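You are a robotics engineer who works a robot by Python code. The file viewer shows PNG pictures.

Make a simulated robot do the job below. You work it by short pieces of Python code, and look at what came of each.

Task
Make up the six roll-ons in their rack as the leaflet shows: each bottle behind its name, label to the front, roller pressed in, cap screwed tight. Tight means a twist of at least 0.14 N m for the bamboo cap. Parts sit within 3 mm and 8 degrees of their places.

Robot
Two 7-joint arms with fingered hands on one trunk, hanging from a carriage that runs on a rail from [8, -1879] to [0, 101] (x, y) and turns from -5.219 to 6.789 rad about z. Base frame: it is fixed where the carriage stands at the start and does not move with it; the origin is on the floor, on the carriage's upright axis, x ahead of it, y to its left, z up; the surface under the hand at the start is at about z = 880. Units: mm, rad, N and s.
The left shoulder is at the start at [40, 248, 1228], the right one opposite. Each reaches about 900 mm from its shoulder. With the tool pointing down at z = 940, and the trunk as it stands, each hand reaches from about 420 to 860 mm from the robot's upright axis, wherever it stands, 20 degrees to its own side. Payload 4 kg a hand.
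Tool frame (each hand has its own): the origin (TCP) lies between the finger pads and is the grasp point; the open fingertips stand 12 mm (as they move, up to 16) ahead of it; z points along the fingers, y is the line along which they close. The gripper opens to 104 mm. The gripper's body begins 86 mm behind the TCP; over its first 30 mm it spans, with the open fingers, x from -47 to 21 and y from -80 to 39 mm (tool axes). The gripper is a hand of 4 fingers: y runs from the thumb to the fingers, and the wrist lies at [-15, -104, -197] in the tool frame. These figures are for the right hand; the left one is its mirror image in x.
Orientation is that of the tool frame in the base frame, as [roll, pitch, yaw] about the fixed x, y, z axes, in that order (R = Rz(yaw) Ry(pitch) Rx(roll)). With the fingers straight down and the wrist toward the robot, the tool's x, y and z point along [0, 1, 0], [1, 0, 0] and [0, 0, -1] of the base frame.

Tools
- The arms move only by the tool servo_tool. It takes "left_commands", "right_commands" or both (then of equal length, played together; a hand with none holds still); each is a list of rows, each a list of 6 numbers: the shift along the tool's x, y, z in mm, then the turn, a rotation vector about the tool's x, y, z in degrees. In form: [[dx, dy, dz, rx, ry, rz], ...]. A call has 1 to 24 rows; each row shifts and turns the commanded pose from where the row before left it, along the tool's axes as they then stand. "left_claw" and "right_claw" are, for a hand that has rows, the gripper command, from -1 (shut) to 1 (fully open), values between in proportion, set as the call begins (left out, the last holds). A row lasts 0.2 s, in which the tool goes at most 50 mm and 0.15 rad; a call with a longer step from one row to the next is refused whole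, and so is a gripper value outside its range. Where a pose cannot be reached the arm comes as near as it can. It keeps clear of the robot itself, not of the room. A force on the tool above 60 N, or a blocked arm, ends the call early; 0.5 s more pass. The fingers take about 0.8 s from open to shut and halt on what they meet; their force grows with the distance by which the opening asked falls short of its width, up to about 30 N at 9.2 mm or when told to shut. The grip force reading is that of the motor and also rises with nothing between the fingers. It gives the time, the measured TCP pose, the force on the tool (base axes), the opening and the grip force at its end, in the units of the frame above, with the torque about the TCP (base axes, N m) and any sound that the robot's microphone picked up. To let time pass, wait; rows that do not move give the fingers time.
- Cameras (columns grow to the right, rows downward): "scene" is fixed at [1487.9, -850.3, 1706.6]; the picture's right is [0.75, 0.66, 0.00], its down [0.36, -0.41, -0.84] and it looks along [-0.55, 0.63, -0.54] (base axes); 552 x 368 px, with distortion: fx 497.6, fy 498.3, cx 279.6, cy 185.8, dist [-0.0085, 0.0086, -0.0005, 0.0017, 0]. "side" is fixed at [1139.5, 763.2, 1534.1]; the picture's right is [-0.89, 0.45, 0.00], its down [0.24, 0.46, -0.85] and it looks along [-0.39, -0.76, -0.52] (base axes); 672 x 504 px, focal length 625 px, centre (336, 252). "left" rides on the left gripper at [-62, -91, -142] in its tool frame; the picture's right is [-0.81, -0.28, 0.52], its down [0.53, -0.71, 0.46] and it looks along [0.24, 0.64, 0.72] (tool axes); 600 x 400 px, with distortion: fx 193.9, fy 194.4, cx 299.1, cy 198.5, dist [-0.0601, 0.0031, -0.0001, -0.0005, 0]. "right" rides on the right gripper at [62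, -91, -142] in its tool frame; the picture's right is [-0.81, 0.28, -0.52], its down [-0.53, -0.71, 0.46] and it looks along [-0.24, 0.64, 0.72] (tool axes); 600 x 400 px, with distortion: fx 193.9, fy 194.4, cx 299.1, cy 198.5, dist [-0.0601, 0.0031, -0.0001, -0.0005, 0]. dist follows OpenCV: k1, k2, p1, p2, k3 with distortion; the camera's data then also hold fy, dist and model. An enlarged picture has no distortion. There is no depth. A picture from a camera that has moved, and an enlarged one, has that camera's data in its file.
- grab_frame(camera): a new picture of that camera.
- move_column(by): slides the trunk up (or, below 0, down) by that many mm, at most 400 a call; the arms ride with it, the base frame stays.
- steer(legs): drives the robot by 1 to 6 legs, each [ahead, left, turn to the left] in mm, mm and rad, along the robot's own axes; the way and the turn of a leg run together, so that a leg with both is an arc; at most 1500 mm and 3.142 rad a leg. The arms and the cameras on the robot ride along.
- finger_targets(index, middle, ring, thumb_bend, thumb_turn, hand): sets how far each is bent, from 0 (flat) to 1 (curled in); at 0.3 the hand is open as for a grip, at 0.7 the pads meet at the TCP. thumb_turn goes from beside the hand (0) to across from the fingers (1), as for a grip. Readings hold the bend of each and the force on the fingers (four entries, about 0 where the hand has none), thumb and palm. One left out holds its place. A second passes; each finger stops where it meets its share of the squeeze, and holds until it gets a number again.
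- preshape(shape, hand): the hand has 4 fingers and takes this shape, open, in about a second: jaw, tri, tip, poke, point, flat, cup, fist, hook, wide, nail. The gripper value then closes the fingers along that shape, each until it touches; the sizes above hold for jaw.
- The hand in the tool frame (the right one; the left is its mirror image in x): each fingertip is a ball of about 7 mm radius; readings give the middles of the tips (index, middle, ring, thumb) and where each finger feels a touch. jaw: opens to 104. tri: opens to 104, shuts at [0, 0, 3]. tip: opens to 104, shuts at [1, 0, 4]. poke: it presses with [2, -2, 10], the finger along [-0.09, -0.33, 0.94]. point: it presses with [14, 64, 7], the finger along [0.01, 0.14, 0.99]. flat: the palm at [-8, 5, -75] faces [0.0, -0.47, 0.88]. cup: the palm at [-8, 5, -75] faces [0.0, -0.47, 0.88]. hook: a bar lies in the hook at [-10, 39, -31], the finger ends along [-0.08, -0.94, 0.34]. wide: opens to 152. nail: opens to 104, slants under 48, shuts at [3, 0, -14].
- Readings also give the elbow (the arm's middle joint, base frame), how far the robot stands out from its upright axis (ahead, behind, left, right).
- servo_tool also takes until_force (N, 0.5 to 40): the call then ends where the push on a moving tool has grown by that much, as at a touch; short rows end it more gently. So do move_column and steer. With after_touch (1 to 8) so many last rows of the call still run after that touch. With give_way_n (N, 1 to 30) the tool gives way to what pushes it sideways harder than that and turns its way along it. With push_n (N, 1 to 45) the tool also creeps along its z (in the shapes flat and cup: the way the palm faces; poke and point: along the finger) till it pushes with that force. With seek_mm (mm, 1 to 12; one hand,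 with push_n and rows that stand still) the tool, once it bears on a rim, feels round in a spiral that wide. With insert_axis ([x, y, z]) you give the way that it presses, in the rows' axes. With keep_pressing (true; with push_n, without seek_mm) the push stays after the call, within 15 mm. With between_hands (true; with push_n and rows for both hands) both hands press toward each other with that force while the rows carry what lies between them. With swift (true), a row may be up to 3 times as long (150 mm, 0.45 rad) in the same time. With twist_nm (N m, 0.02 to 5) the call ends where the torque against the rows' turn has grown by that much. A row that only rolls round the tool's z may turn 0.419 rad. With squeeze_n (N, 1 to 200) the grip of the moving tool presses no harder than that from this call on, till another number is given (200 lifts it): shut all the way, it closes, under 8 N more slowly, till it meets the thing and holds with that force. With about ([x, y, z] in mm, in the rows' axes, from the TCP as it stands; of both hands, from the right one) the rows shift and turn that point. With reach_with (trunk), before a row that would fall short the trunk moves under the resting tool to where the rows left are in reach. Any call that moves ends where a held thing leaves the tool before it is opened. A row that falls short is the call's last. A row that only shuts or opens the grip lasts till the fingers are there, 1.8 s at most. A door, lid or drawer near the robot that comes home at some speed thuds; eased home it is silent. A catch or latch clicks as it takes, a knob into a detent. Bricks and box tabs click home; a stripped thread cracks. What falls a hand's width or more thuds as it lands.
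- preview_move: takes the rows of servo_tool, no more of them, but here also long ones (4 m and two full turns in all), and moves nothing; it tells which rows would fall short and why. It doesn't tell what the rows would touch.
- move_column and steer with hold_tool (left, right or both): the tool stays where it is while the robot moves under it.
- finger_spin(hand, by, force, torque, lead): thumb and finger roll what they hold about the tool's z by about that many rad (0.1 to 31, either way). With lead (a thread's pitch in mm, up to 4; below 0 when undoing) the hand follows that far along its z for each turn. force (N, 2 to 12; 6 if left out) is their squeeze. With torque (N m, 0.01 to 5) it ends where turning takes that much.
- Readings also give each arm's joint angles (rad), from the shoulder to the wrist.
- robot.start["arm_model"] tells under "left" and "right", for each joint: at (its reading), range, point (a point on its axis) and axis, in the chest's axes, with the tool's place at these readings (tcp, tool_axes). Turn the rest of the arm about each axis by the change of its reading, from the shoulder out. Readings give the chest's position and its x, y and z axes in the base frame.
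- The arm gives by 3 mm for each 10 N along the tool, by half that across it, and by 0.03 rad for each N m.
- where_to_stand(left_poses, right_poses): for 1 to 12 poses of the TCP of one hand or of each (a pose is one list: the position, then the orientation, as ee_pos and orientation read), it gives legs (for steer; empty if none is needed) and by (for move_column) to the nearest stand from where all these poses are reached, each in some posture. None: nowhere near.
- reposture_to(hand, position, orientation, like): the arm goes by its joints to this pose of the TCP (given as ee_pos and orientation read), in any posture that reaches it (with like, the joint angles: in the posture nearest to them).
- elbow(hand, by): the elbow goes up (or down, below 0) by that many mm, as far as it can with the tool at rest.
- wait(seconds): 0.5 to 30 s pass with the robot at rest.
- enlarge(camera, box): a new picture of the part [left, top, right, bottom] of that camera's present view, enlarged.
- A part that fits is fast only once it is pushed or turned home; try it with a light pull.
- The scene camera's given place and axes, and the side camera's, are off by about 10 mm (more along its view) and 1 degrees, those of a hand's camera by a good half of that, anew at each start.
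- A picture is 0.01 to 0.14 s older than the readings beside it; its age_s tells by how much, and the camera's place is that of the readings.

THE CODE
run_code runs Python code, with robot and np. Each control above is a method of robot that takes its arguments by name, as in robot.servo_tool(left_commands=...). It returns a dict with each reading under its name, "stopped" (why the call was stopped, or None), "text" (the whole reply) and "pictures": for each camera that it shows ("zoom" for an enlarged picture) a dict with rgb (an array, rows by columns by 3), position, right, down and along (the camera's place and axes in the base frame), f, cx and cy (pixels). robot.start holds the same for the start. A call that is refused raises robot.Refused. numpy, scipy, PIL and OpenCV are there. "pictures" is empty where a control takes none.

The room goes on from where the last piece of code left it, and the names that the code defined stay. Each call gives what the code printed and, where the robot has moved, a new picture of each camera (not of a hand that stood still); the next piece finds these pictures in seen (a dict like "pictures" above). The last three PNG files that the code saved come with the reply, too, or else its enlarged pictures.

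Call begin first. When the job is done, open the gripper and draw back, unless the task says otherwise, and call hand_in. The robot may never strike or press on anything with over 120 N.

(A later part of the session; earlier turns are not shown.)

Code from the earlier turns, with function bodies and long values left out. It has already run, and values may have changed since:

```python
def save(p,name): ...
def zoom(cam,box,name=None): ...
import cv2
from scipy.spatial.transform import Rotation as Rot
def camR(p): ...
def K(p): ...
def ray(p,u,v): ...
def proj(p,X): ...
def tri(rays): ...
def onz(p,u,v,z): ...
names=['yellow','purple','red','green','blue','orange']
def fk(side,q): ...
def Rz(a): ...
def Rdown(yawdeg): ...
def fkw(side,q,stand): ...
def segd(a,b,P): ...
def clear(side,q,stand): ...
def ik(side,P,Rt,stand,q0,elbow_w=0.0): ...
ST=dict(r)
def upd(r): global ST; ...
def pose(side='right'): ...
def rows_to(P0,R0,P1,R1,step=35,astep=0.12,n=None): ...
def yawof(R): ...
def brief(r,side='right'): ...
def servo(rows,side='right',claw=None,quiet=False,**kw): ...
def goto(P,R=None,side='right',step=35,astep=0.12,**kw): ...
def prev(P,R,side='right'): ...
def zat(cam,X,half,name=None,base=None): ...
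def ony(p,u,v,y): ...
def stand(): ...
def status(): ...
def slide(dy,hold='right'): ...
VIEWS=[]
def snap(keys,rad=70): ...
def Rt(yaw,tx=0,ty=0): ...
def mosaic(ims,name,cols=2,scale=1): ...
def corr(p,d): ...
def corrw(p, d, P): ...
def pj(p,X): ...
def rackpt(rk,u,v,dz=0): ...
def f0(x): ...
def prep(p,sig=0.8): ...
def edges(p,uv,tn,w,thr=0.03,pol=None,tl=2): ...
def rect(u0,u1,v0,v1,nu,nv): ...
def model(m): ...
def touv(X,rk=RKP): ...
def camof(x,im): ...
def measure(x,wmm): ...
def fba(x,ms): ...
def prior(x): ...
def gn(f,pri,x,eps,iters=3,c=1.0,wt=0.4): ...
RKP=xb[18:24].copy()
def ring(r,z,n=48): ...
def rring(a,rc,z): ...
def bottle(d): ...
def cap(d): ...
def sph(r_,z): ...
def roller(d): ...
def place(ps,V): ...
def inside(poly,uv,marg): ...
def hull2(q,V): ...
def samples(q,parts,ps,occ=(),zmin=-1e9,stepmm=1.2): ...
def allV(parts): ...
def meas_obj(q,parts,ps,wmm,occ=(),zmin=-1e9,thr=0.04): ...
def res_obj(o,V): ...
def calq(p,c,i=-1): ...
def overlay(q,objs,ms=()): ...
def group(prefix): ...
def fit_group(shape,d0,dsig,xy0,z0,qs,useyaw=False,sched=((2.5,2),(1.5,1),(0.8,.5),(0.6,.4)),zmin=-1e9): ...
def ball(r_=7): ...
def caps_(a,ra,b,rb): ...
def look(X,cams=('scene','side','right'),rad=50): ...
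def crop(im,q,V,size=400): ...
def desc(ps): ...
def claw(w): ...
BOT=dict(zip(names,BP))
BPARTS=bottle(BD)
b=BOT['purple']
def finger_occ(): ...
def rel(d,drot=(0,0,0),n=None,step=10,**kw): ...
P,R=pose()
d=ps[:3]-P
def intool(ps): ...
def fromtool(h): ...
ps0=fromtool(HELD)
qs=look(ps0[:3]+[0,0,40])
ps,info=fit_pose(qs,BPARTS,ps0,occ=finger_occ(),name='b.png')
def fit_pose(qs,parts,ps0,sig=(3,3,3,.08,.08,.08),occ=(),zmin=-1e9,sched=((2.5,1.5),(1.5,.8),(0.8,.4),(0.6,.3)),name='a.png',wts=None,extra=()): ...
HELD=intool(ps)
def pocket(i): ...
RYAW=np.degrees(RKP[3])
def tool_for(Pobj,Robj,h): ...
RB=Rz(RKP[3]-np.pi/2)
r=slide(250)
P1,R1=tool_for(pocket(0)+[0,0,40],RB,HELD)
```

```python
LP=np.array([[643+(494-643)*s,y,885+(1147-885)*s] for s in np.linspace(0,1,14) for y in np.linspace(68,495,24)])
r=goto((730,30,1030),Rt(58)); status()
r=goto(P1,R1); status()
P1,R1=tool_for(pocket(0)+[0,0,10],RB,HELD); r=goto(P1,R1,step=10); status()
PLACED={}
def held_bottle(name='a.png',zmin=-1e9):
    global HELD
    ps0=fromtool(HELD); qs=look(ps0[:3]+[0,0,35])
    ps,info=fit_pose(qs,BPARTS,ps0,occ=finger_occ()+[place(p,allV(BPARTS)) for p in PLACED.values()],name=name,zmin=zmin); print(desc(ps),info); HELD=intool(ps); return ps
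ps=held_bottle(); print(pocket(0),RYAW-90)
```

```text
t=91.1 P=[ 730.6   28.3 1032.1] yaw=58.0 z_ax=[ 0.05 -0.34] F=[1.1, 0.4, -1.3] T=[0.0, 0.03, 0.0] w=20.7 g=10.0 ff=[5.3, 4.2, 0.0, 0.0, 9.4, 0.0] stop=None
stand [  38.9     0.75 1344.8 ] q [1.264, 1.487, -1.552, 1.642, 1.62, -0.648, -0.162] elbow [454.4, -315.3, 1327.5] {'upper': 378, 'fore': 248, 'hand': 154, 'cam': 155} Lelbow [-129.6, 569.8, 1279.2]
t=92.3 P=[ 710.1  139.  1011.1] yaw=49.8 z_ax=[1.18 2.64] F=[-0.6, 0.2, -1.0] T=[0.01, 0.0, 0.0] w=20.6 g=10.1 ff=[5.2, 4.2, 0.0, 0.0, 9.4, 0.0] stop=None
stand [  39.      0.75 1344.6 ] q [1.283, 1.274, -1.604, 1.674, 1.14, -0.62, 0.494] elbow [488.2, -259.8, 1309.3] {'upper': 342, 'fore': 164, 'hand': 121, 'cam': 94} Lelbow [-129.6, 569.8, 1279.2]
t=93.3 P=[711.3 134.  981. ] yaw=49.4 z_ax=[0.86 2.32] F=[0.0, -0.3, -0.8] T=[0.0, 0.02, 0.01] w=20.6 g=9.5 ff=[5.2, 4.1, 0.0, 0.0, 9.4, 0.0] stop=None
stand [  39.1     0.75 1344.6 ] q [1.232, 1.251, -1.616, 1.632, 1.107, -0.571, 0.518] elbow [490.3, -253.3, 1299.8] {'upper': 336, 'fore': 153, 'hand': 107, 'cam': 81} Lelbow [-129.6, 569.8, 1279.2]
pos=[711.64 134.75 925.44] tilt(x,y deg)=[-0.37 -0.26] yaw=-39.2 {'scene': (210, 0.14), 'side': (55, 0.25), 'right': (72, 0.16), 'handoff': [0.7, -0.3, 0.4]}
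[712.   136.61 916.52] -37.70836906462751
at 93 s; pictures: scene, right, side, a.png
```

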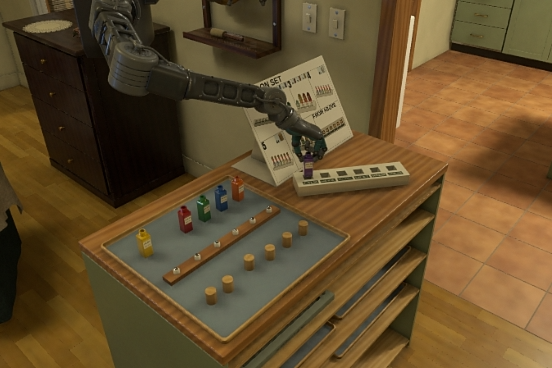

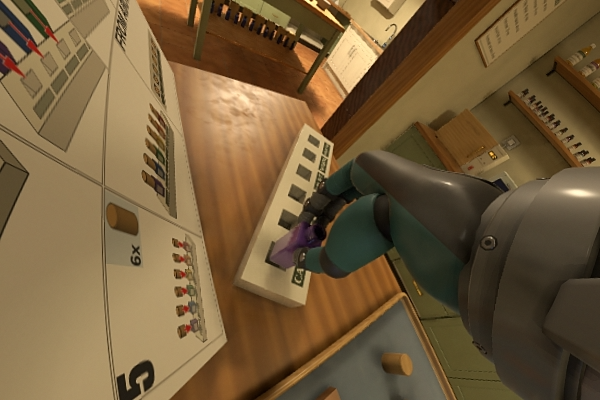

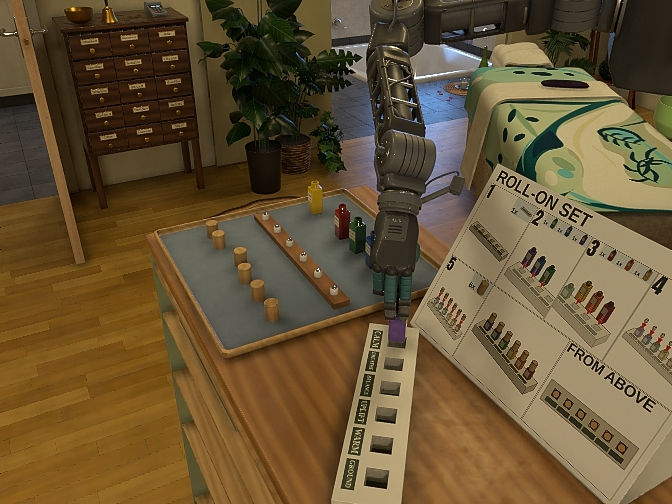

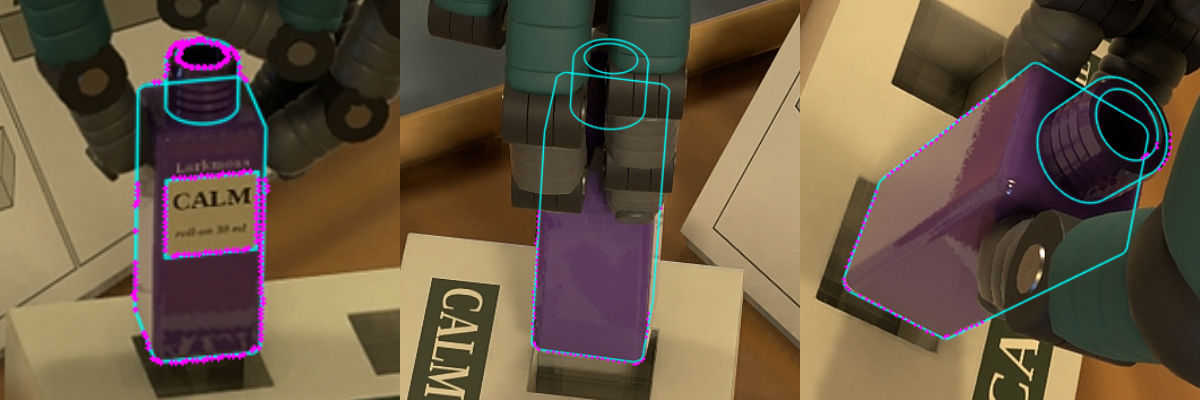

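```python
def align(ps,Pt,Rt_=None,**kw):
    """move so that the held thing (pose ps) comes to Pt with rotation Rt_ (None: only upright)"""
    P,R=pose(); Ro=Rot.from_rotvec(ps[3:]).as_matrix()
    if Rt_ is None:
        ax=np.cross(Ro[:,2],[0,0,1.]); dR=Rot.from_rotvec(ax).as_matrix()
    else: dR=Rt_@Ro.T
    Pn=np.array(Pt,float)+dR@(P-ps[:3])
    return servo(rows_to(P,R,Pn,dR@R,4,0.03),**kw)
r=align(ps,pocket(0)+[0,0,3],RB)
ps=held_bottle(); print(touv(ps[:3]))
```

```text
t=94.1 P=[711.5 135.3 976.3] yaw=50.6 z_ax=[0.17 1.83] F=[-0.7, -0.1, -1.0] T=[0.02, 0.02, 0.0] w=20.9 g=9.8 ff=[5.1, 4.5, 0.0, 0.0, 9.6, 0.1] stop=None
pos=[712.23 136.11 919.85] tilt(x,y deg)=[0.53 0.23] yaw=-36.4 {'scene': (214, 0.13), 'side': (65, 0.34), 'right': (73, 0.16), 'handoff': [-0.4, 0.6, -0.0]}
[0.29 0.9 ]
at 94 s; pictures: scene, right, side, a.png
```

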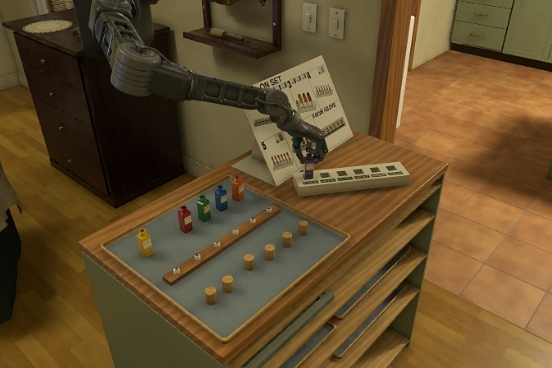

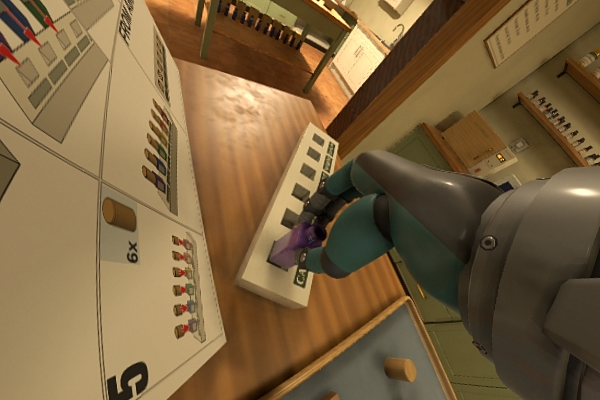

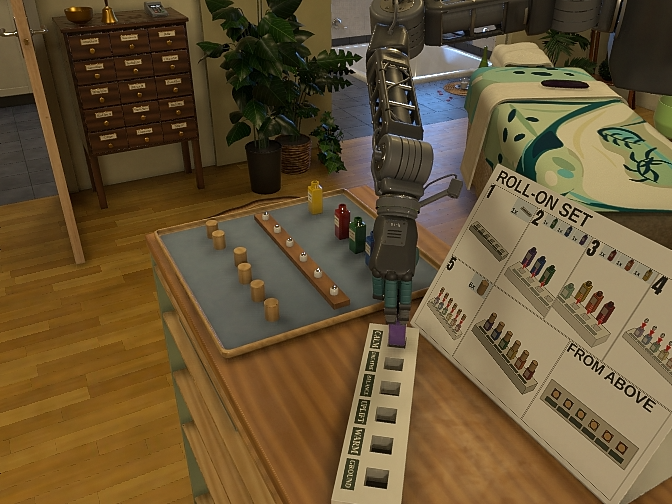

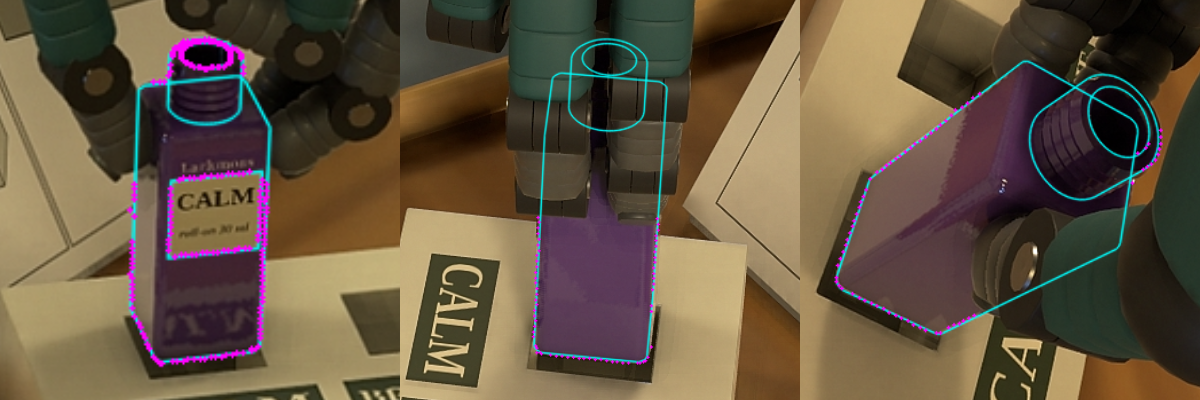

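```python
def touv(X): rk=RKP; d=X-rk[:3]; c,s=np.cos(rk[3]),np.sin(rk[3]); return np.array([c*d[0]+s*d[1],s*d[0]-c*d[1]])
r=rel([-0.2,0.4,-10],drot=(0,0,-0.5),n=7,until_force=3)
if not r['stopped']: r=rel([0,0,-28],n=18,until_force=3)
print(r['text'][-200:])
ps=held_bottle(zmin=918); print(touv(ps[:3]))
```

```text
t=95.8 P=[711.7 135.5 964.7] yaw=50.5 z_ax=[0.22 1.79] F=[-0.7, -0.5, -1.3] T=[0.0, 0.0, 0.02] w=20.9 g=9.9 ff=[5.2, 4.2, 0.1, 0.0, 9.4, 0.1] stop=None
t=98.8 P=[712.3 136.1 949.9] yaw=50.0 z_ax=[0.22 1.95] F=[0.3, 0.0, 0.1] T=[-0.01, 0.0, -0.01] w=20.7 g=10.1 ff=[5.1, 4.1, 0.0, 0.1, 9.6, 0.0] stop=stopped in row 13 (right hand): the force on the tool changed by as much as was asked; the commanded pose now lies on the row's line, as far along as the tool got
.6799, 0.7333, 0.0], [0.0, 0.0, 1.0]]
stopped in row 13 (right hand): the force on the tool changed by as much as was asked; the commanded pose now lies on the row's line, as far along as the tool got
pos=[712.17 136.32 894.3 ] tilt(x,y deg)=[ 0.62 -0.03] yaw=-36.9 {'scene': (147, 0.05), 'side': (7, 0.19), 'right': (32, 0.09), 'handoff': [-0.1, -0.0, -0.1]}
[-0.12  0.31]
at 99 s; pictures: scene, right, side, a.png
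```

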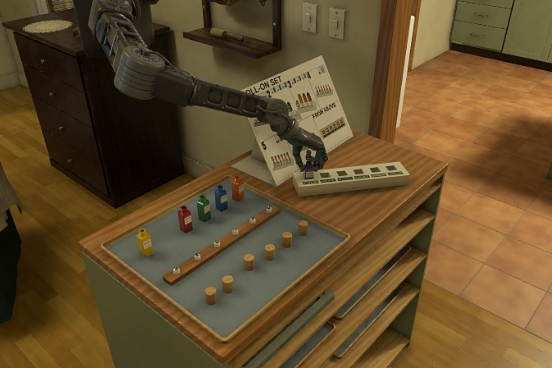

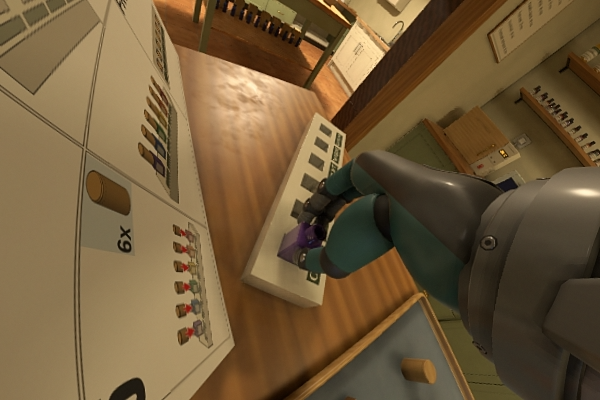

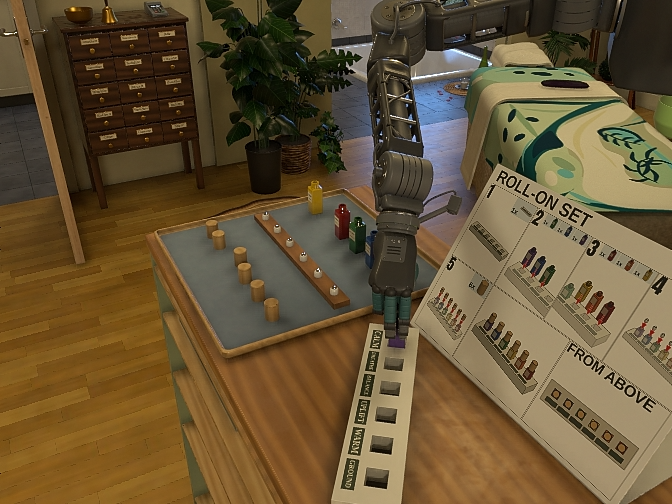

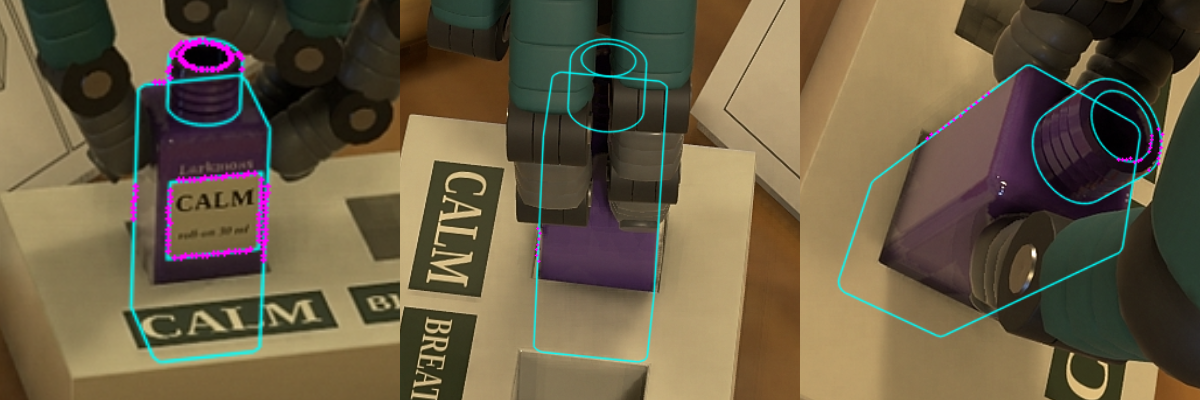

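```python
q=calq(VIEWS[4]['z']['r34'],'right',4)
for dz in (-18,-22,-26,-30): print(dz,pj(q,rackpt(RKP,np.array([2*52+13.8,3*52+13.8]),np.array([-13.8,-13.8]),dz)).round().tolist())
im=np.clip(q['rgb'].astype(float)*2.2,0,255).astype(np.uint8)
for dz in (-22,):
    for i in range(2,6):
        uv=pj(q,rackpt(RKP,i*RKP[4]+13.8*np.array([-1,1,1,-1]),13.8*np.array([-1,-1,1,1]),dz))
        for u,v in uv: cv2.circle(im,(int(u),int(v)),2,(255,0,0),-1)
mosaic([im],'b.png',cols=1,scale=1.6)
r=rel([0,0,-1.2],n=2,until_force=3)
r=servo([[0]*6]*2,claw=claw(32)); print(r['right_fingertips'])
r=rel([0,0,36],step=6); r=rel([0,0,45],step=20)
qs=look(pocket(0)+[0,0,25]); ps,info=fit_pose(qs,BPARTS,ps,occ=finger_occ(),zmin=918); print(desc(ps),info,touv(ps[:3])); PLACED[0]=ps
```

```text
-18 [[233.0, 228.0], [351.0, 167.0]]
-22 [[232.0, 233.0], [349.0, 171.0]]
-26 [[231.0, 237.0], [347.0, 176.0]]
-30 [[229.0, 241.0], [345.0, 180.0]]
t=99.5 P=[712.3 136.2 949.7] yaw=50.0 z_ax=[0.22 1.95] F=[-1.2, -1.0, 2.4] T=[0.0, 0.01, 0.01] w=20.7 g=10.4 ff=[5.0, 4.2, 0.1, 0.0, 10.1, 0.0] stop=None
t=100.8 P=[711.9 135.6 948.4] yaw=50.0 z_ax=[0.22 1.95] F=[-0.5, 0.1, 0.4] T=[-0.01, -0.02, -0.01] w=31.8 g=0.0 ff=[0.1, 0.0, 0.0, 0.1, 0.1, 0.1] stop=None
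[[9.0, 23.8, 4.0], [-7.1, 23.1, 4.2], [-25.0, -7.0, -57.1], [0.2, -24.2, 2.9]]
t=102.4 P=[712.4 137.  983.6] yaw=50.1 z_ax=[0.18 1.91] F=[0.2, -0.2, 0.2] T=[0.02, -0.04, 0.01] w=31.2 g=0.1 ff=[0.0, 0.0, 0.0, 0.1, 0.1, 0.0] stop=None
t=103.5 P=[ 712.3  136.7 1028.2] yaw=50.1 z_ax=[0.35 1.84] F=[0.6, 0.9, -0.6] T=[-0.02, -0.02, -0.02] w=31.2 g=0.2 ff=[0.1, 0.1, 0.0, 0.0, 0.0, 0.1] stop=None
pos=[712.55 136.08 893.56] tilt(x,y deg)=[-0.31  0.85] yaw=-37.4 {'scene': (189, 0.11), 'side': (131, 0.15), 'right': (98, 0.14), 'handoff': [0.3, -0.2, 0.2]} [-0.08  0.75]
at 103 s; pictures: scene, right, side, b.png, a.png
```

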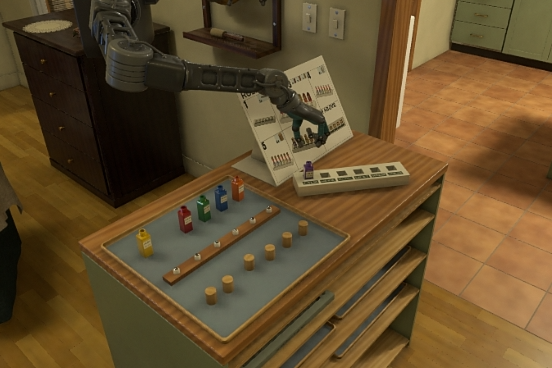

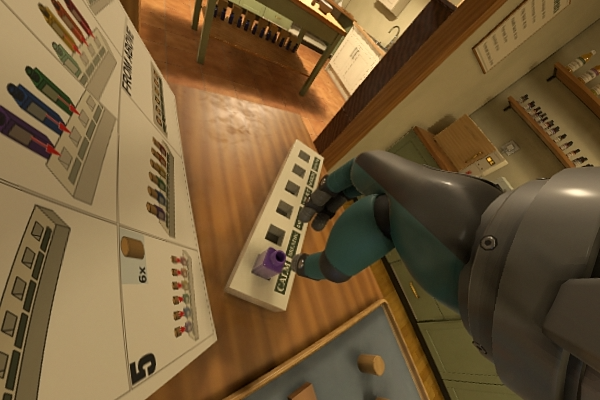

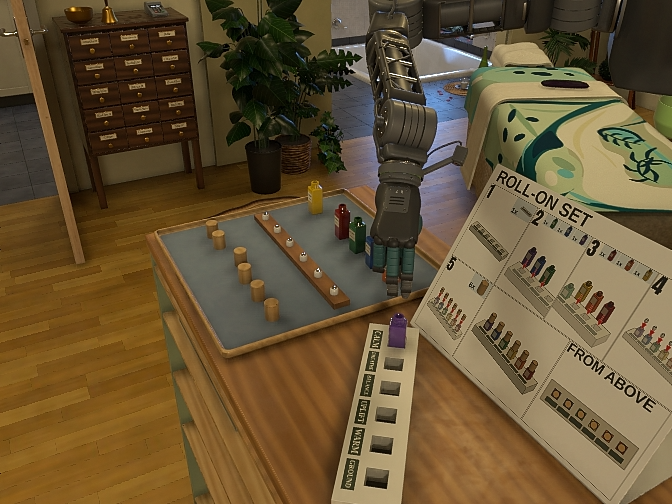

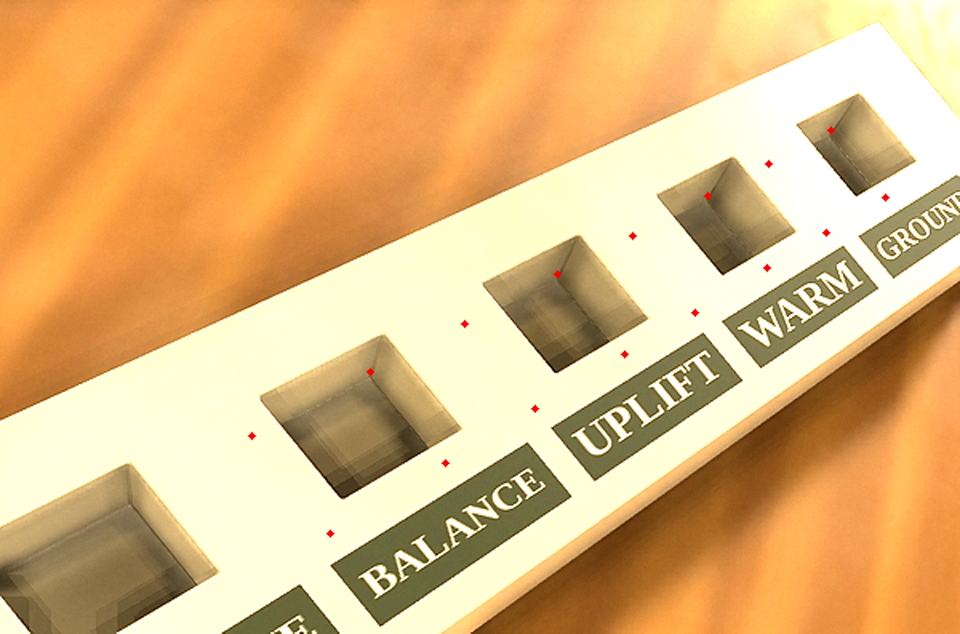

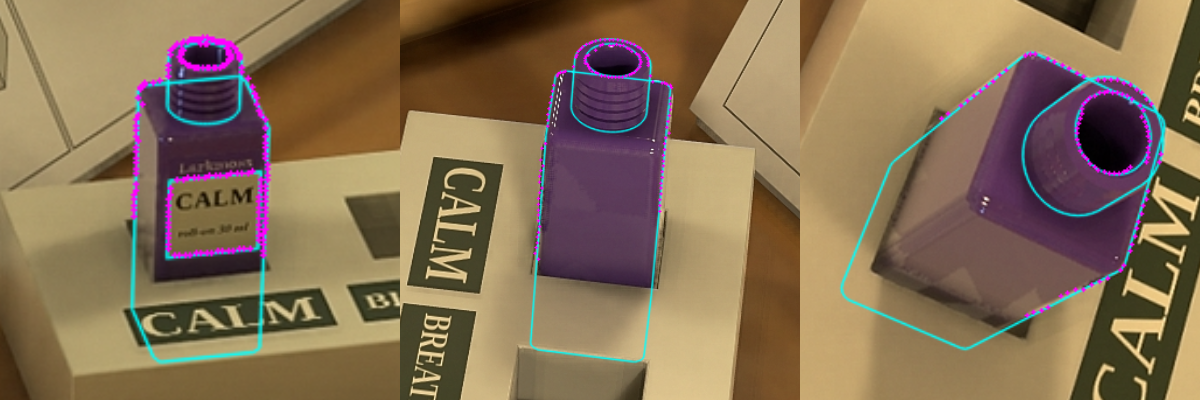

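```python
ONTRAY=set(names)-{'purple'}
def pick_bottle(n):
    global HELD
    b=BOT[n]; yaw=90+np.degrees(b[5])
    r=goto((b[0],b[1],1005),Rt(yaw),claw=claw(36.5)); status()
    r=goto((b[0],b[1],974),Rt(yaw),step=12)
    others=[place(BOT[k],allV(BPARTS)) for k in ONTRAY if k!=n]
    qs=look(b[:3]+[0,0,45],cams=('right',))
    ps,info=fit_pose(qs,BPARTS,b,sig=(2,2,.05,1e-4,1e-4,1e-4),occ=finger_occ()+others,name=None); P,R=pose(); d=ps[:3]-P; print('offset',d,info)
    assert np.abs(d[:2]).max()<4 and abs(ST['right_gripper_width']-35.5)<2.6
    r=rel([d[0],d[1],0]); r=rel([0,0,942.5-P[2]],step=4,until_force=2.5)
    assert not r['stopped']
    r=servo([[0]*6]*2,claw=-1,squeeze_n=10); print(r['right_fingertips'])
    assert 18<r['right_gripper_width']<25
    HELD=intool(b)
    r=rel([0,0,8],step=4); r=rel([0,0,87],step=20); ONTRAY.discard(n)
    return held_bottle()
r=goto((730,30,1035),Rt(58)); r=goto((690,-90,1030),Rt(75)); status()
r=slide(-100)
ps=pick_bottle('blue'); print(HELD)
```

```text
t=104.8 P=[ 730.7   30.5 1037.2] yaw=58.1 z_ax=[ 0.16 -0.06] F=[0.7, 0.4, -0.3] T=[0.0, 0.0, -0.01] w=31.2 g=0.1 ff=[0.1, 0.0, 0.0, 0.0, 0.0, 0.0] stop=None
t=106.1 P=[ 689.9  -89.9 1029.8] yaw=74.8 z_ax=[0.39 0.11] F=[0.0, 0.6, -0.1] T=[0.0, 0.01, -0.03] w=31.2 g=0.0 ff=[0.0, 0.0, 0.0, 0.1, 0.0, 0.0] stop=None
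stand [  39.6     0.75 1341.5 ] q [1.211, 1.758, -1.583, 1.677, 2.166, -0.737, -0.983] elbow [398.7, -373.9, 1355.9] {'upper': 397, 'fore': 329, 'hand': 194, 'cam': 255} Lelbow [-128.6, 571.1, 1276.0]
t=109.0 P=[ 689.8  -89.6 1028.6] yaw=75.3 z_ax=[ 0.16 -0.08] F=[0.8, 0.8, -0.2] T=[0.01, 0.02, -0.01] w=31.2 g=0.0 ff=[0.0, 0.0, 0.1, 0.0, 0.0, 0.1] stop=None
stand [ -59.9     0.75 1343.1 ] q [1.192, 1.573, -1.503, 1.698, 1.93, -0.703, -0.667] elbow [441.2, -432.0, 1331.8] {'upper': 452, 'fore': 329, 'hand': 194, 'cam': 255} Lelbow [-128.3, 468.5, 1277.8]
t=110.0 P=[ 603.6 -115.4 1005.1] yaw=85.2 z_ax=[0.13 0.14] F=[1.0, 0.0, -0.3] T=[-0.01, 0.0, 0.02] w=34.4 g=0.0 ff=[0.1, 0.1, 0.0, 0.1, 0.0, 0.0] stop=None
stand [ -59.9     0.75 1343.1 ] q [1.117, 1.731, -1.56, 1.937, 2.007, -0.62, -0.867] elbow [405.3, -469.7, 1355.0] {'upper': 454, 'fore': 315, 'hand': 184, 'cam': 270} Lelbow [-128.3, 468.5, 1277.8]
t=110.9 P=[ 605.6 -114.4  973.9] yaw=85.2 z_ax=[0.01 0.15] F=[-0.2, -0.1, -1.0] T=[0.0, 0.02, -0.01] w=34.4 g=0.1 ff=[0.0, 0.1, 0.0, 0.0, 0.0, 0.0] stop=None
offset [ -0.49   0.18 -87.34] {'right': (142, 0.14), 'handoff': [-0.0, 0.0, -0.0]}
t=111.2 P=[ 605.6 -114.7  974. ] yaw=85.2 z_ax=[0.01 0.15] F=[0.4, -0.1, -0.2] T=[-0.01, 0.01, -0.01] w=34.4 g=0.0 ff=[0.1, 0.1, 0.0, 0.0, 0.0, 0.0] stop=None
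t=113.2 P=[ 607.1 -112.9  942.4] yaw=85.2 z_ax=[0.01 0.15] F=[-0.5, 0.1, -0.8] T=[-0.03, -0.01, 0.01] w=34.4 g=0.1 ff=[0.0, 0.0, 0.1, 0.0, 0.0, 0.0] stop=None
t=114.5 P=[ 606.8 -113.   942.3] yaw=85.2 z_ax=[0.01 0.15] F=[-0.2, -0.3, 0.3] T=[-0.03, 0.0, 0.02] w=19.8 g=9.5 ff=[4.1, 5.4, 0.0, 0.1, 9.6, 0.0] stop=None
[[7.7, 18.3, 3.3], [-9.6, 17.0, 3.7], [-25.1, -6.8, -58.8], [0.3, -18.7, 2.5]]
t=115.4 P=[ 605.  -113.5  951.8] yaw=85.2 z_ax=[0.01 0.15] F=[-0.2, -0.5, -0.6] T=[-0.01, 0.03, -0.01] w=19.8 g=10.3 ff=[4.4, 5.4, 0.0, 0.0, 9.7, 0.0] stop=None
t=117.0 P=[ 605.6 -112.4 1037.8] yaw=85.2 z_ax=[-0.25 -0.24] F=[-0.8, -1.0, -1.1] T=[-0.01, 0.0, 0.03] w=19.8 g=9.8 ff=[4.4, 5.4, 0.0, 0.0, 9.7, 0.0] stop=None
pos=[ 604.4  -113.52  982.65] tilt(x,y deg)=[0.73 0.73] yaw=-5.9 {'scene': (185, 0.14), 'side': (117, 0.13), 'right': (66, 0.14), 'handoff': [-0.7, 1.1, 0.2]}
(array([ 0.88, -0.96, 55.16]), array([[-1.  , -0.02, -0.01],
       [-0.02,  1.  ,  0.01],
       [ 0.01,  0.01, -1.  ]]))
at 117 s; pictures: scene, right, left, side, a.png
```

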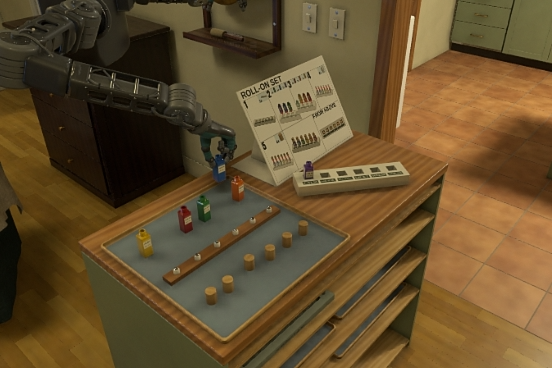

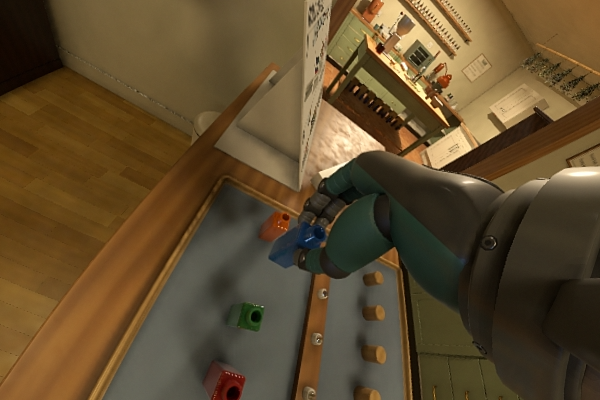

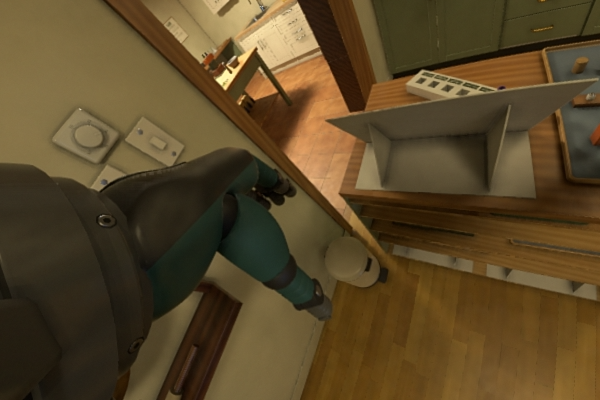

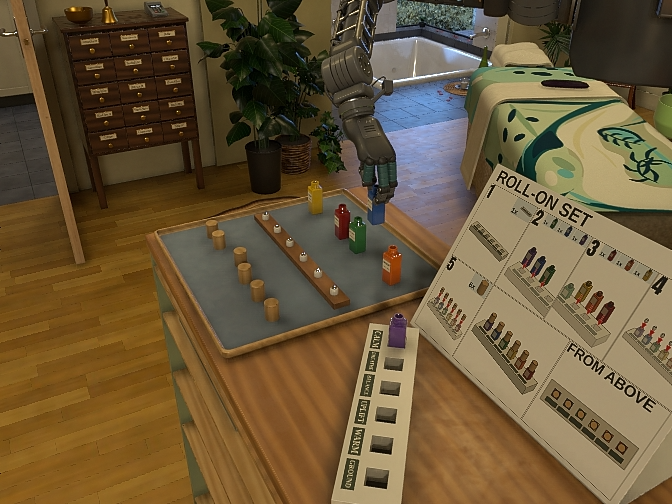

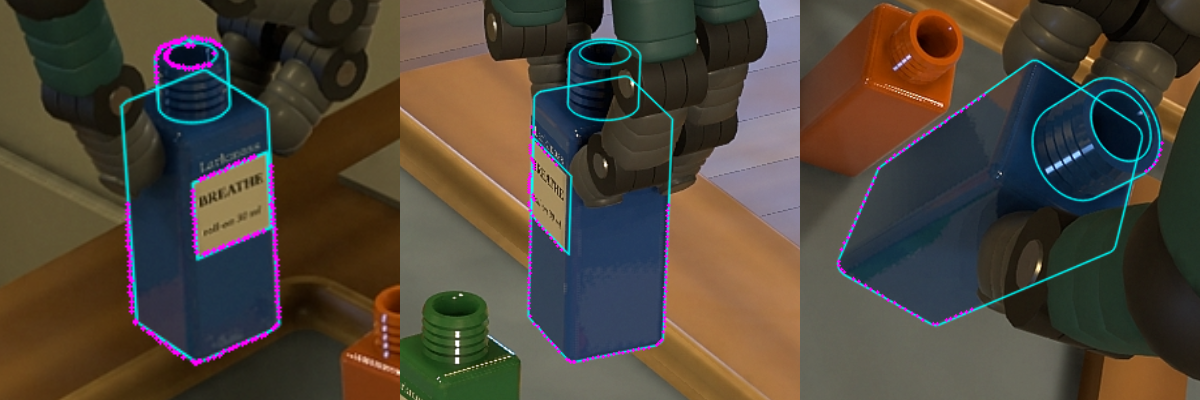

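```python
def hover_bottle(i):
    P1,R1=tool_for(pocket(i)+[0,0,72],RB,HELD); r=goto(P1,R1); status(); assert not r['stopped']
    P1,R1=tool_for(pocket(i)+[0,0,10],RB,HELD); r=goto(P1,R1,step=12); status(); assert not r['stopped']
    ps=held_bottle(); r=align(ps,pocket(i)+[0,0,3],RB)
    ps=held_bottle(); print('err',ps[:3]-pocket(i)); return ps
def insert_bottle(i,ps):
    e=pocket(i)-ps[:3]; assert np.abs(e[:2]).max()<1.6
    r=rel([e[0]*.7,e[1]*.7,-1],n=2)
    r=rel([0,0,-10],n=7,until_force=3)
    assert not r['stopped']
    r=rel([0,0,-18],n=14,until_force=3)
    zb=fromtool(HELD)[2]; print('bottom z',zb); assert zb<896
    r=rel([0,0,-0.5],n=1)
    r=servo([[0]*6]*2,claw=claw(31.5))
    r=rel([0,0,36],step=4,until_force=3); assert not r['stopped']
    r=rel([0,0,55],step=20)
    ps0=np.r_[pocket(i)+[0,0,-22.6],Rot.from_matrix(RB).as_rotvec()]
    qs=look(pocket(i)+[0,0,25]); ps,info=fit_pose(qs,BPARTS,ps0,occ=finger_occ()+[place(p,allV(BPARTS)) for p in PLACED.values()],zmin=918); print(desc(ps),info,touv(ps[:3])-[i*RKP[4],0]); PLACED[i]=ps
r=goto((700,-70,1042),Rt(70)); r=slide(110); r=goto((735,40,1042),Rt(58))
ps=hover_bottle(1)
```

```text
t=118.3 P=[ 700.8  -71.3 1042.6] yaw=69.4 z_ax=[0.21 0.39] F=[-0.7, 0.2, -0.3] T=[0.02, 0.02, 0.0] w=19.9 g=9.5 ff=[4.3, 5.6, 0.0, 0.0, 9.8, 0.0] stop=None
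t=121.1 P=[ 701.6  -71.6 1043.7] yaw=69.5 z_ax=[0.26 0.37] F=[0.1, 0.0, -1.3] T=[0.04, 0.01, 0.0] w=19.8 g=10.1 ff=[4.3, 5.6, 0.1, 0.1, 9.8, 0.0] stop=None
stand [  50.      0.75 1336.7 ] q [1.087, 1.758, -1.429, 1.689, 2.115, -0.71, -0.831] elbow [401.0, -361.5, 1357.3] {'upper': 390, 'fore': 319, 'hand': 190, 'cam': 237} Lelbow [-126.8, 578.2, 1274.2]
t=122.4 P=[ 734.2   39.7 1041.3] yaw=57.9 z_ax=[-0.06 -0.2 ] F=[-0.3, -0.3, -1.7] T=[0.0, 0.02, 0.01] w=19.9 g=9.7 ff=[4.3, 5.5, 0.1, 0.1, 9.7, 0.0] stop=None
t=123.6 P=[ 744.2  178.3 1044.2] yaw=53.4 z_ax=[0.31 0.31] F=[0.8, -0.3, -0.6] T=[0.03, 0.02, 0.01] w=19.8 g=10.8 ff=[4.3, 5.5, 0.1, 0.0, 9.8, 0.1] stop=None
stand [  51.1     0.75 1345.8 ] q [1.154, 1.138, -1.299, 1.482, 1.285, -0.803, 0.201] elbow [499.9, -209.0, 1284.7] {'upper': 301, 'fore': 191, 'hand': 166, 'cam': 145} Lelbow [-127.6, 577.4, 1278.9]
t=125.4 P=[743.2 177.3 980.6] yaw=53.4 z_ax=[ 0.65 -0.08] F=[-0.4, -0.9, -0.9] T=[0.03, 0.03, 0.0] w=19.9 g=9.9 ff=[4.3, 5.6, 0.0, 0.0, 9.8, 0.1] stop=None
stand [  51.2     0.75 1345.3 ] q [1.093, 1.091, -1.361, 1.408, 1.25, -0.677, 0.208] elbow [500.9, -196.7, 1270.6] {'upper': 286, 'fore': 166, 'hand': 137, 'cam': 114} Lelbow [-127.6, 577.4, 1278.9]
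pos=[742.87 178.21 925.2 ] tilt(x,y deg)=[0.76 0.16] yaw=-37.7 {'scene': (212, 0.1), 'side': (54, 0.17), 'right': (72, 0.09), 'handoff': [-0.0, 0.4, 0.1]}
t=126.0 P=[744.  176.6 975.9] yaw=53.5 z_ax=[1.63 0.19] F=[-0.3, -0.6, -0.6] T=[-0.01, -0.03, 0.03] w=19.9 g=10.4 ff=[3.8, 6.0, 0.1, 0.1, 9.9, 0.0] stop=None
pos=[744.6  177.58 919.81] tilt(x,y deg)=[-1.02  0.42] yaw=-36.7 {'scene': (212, 0.11), 'side': (64, 0.31), 'right': (68, 0.14), 'handoff': [-0.3, -0.4, -0.2]}
err [ 0.82 -0.15  3.29]
at 126 s; pictures: scene, right, left, side, a.png
```

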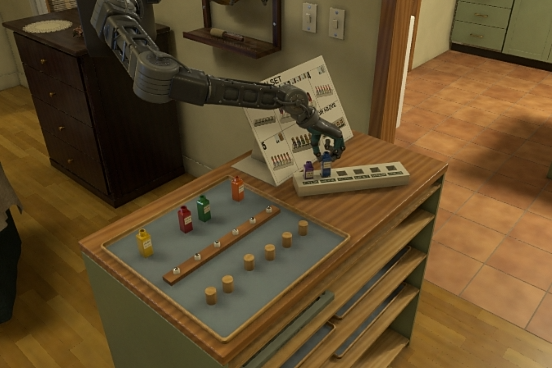

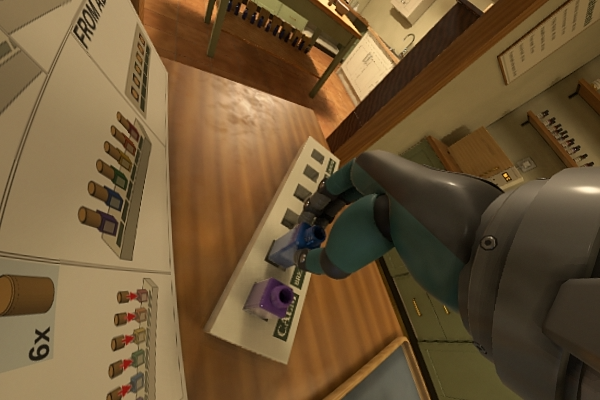

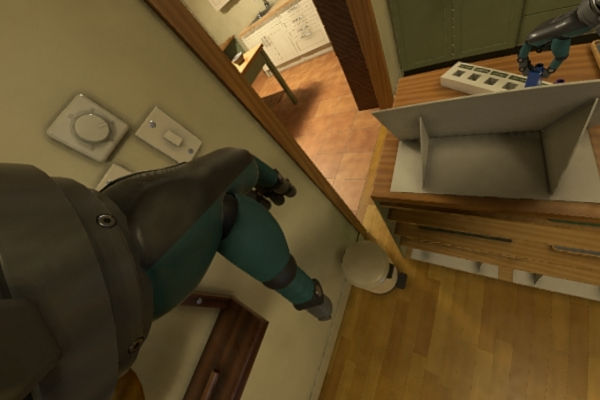

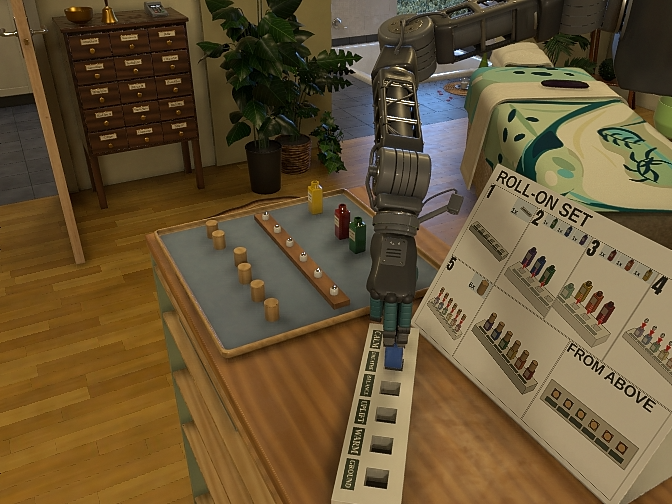

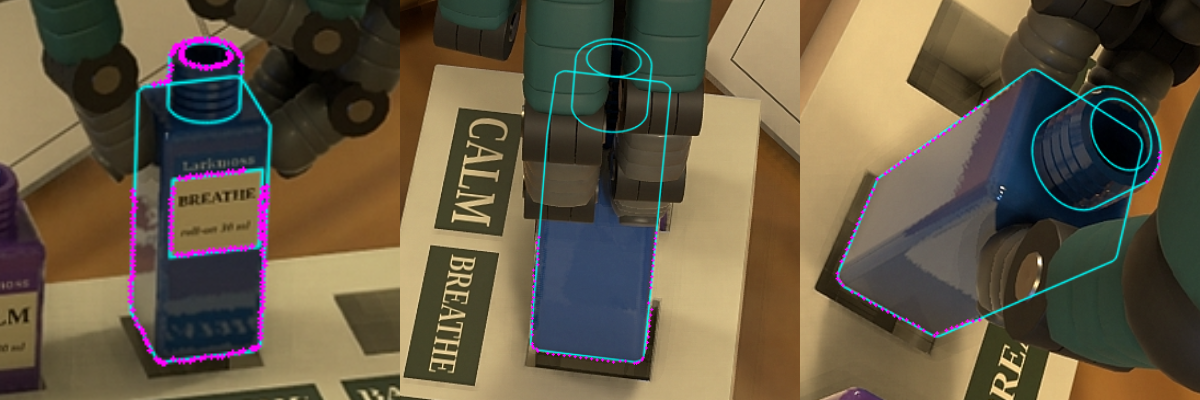

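```python
insert_bottle(1,ps)
```

```text
t=126.6 P=[743.9 176.3 975.5] yaw=53.5 z_ax=[1.63 0.19] F=[-0.2, 0.4, -0.8] T=[0.02, 0.01, 0.02] w=19.9 g=9.8 ff=[3.8, 6.2, 0.0, 0.0, 9.8, 0.0] stop=None
t=128.3 P=[743.7 177.5 964. ] yaw=53.5 z_ax=[1.57 0.09] F=[-1.0, -0.6, -1.3] T=[-0.05, 0.0, -0.01] w=19.8 g=10.2 ff=[3.8, 6.1, 0.0, 0.0, 10.0, 0.0] stop=None
t=131.8 P=[744.8 177.7 950.2] yaw=53.6 z_ax=[1.51 0.21] F=[-0.3, -0.7, 0.3] T=[0.01, -0.01, 0.02] w=19.1 g=10.1 ff=[4.2, 5.3, 0.1, 0.0, 9.8, 0.1] stop=stopped in row 14 (right hand): the force on the tool changed by as much as was asked; the commanded pose now lies on the row's line, as far along as the tool got
bottom z 894.1089874206923
t=132.0 P=[744.8 177.7 950.2] yaw=53.6 z_ax=[1.51 0.21] F=[0.5, -0.4, 1.1] T=[0.03, 0.03, 0.01] w=19.1 g=9.6 ff=[4.2, 5.2, 0.0, 0.0, 9.8, 0.0] stop=None
t=133.4 P=[743.7 178.1 949. ] yaw=53.6 z_ax=[1.51 0.21] F=[0.2, 0.3, -0.6] T=[0.0, -0.01, -0.03] w=30.2 g=0.1 ff=[0.0, 0.0, 0.0, 0.0, 0.1, 0.0] stop=None
t=135.7 P=[746.1 177.6 984.7] yaw=53.6 z_ax=[1.51 0.21] F=[0.0, 0.5, -0.1] T=[-0.01, -0.01, 0.01] w=30.2 g=0.1 ff=[0.1, 0.1, 0.0, 0.0, 0.0, 0.0] stop=None
t=136.8 P=[ 744.3  177.5 1039.5] yaw=53.6 z_ax=[1.51 0.21] F=[1.0, -0.2, -0.4] T=[0.0, -0.01, -0.01] w=30.2 g=0.1 ff=[0.0, 0.0, 0.0, 0.0, 0.1, 0.1] stop=None
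pos=[744.27 177.69 893.8 ] tilt(x,y deg)=[ 0.44 -0.14] yaw=-37.1 {'scene': (193, 0.06), 'side': (32, 0.15), 'right': (99, 0.28), 'handoff': [0.7, 0.8, 0.5]} [0.27 0.41]
at 137 s; pictures: scene, right, side, a.png
```

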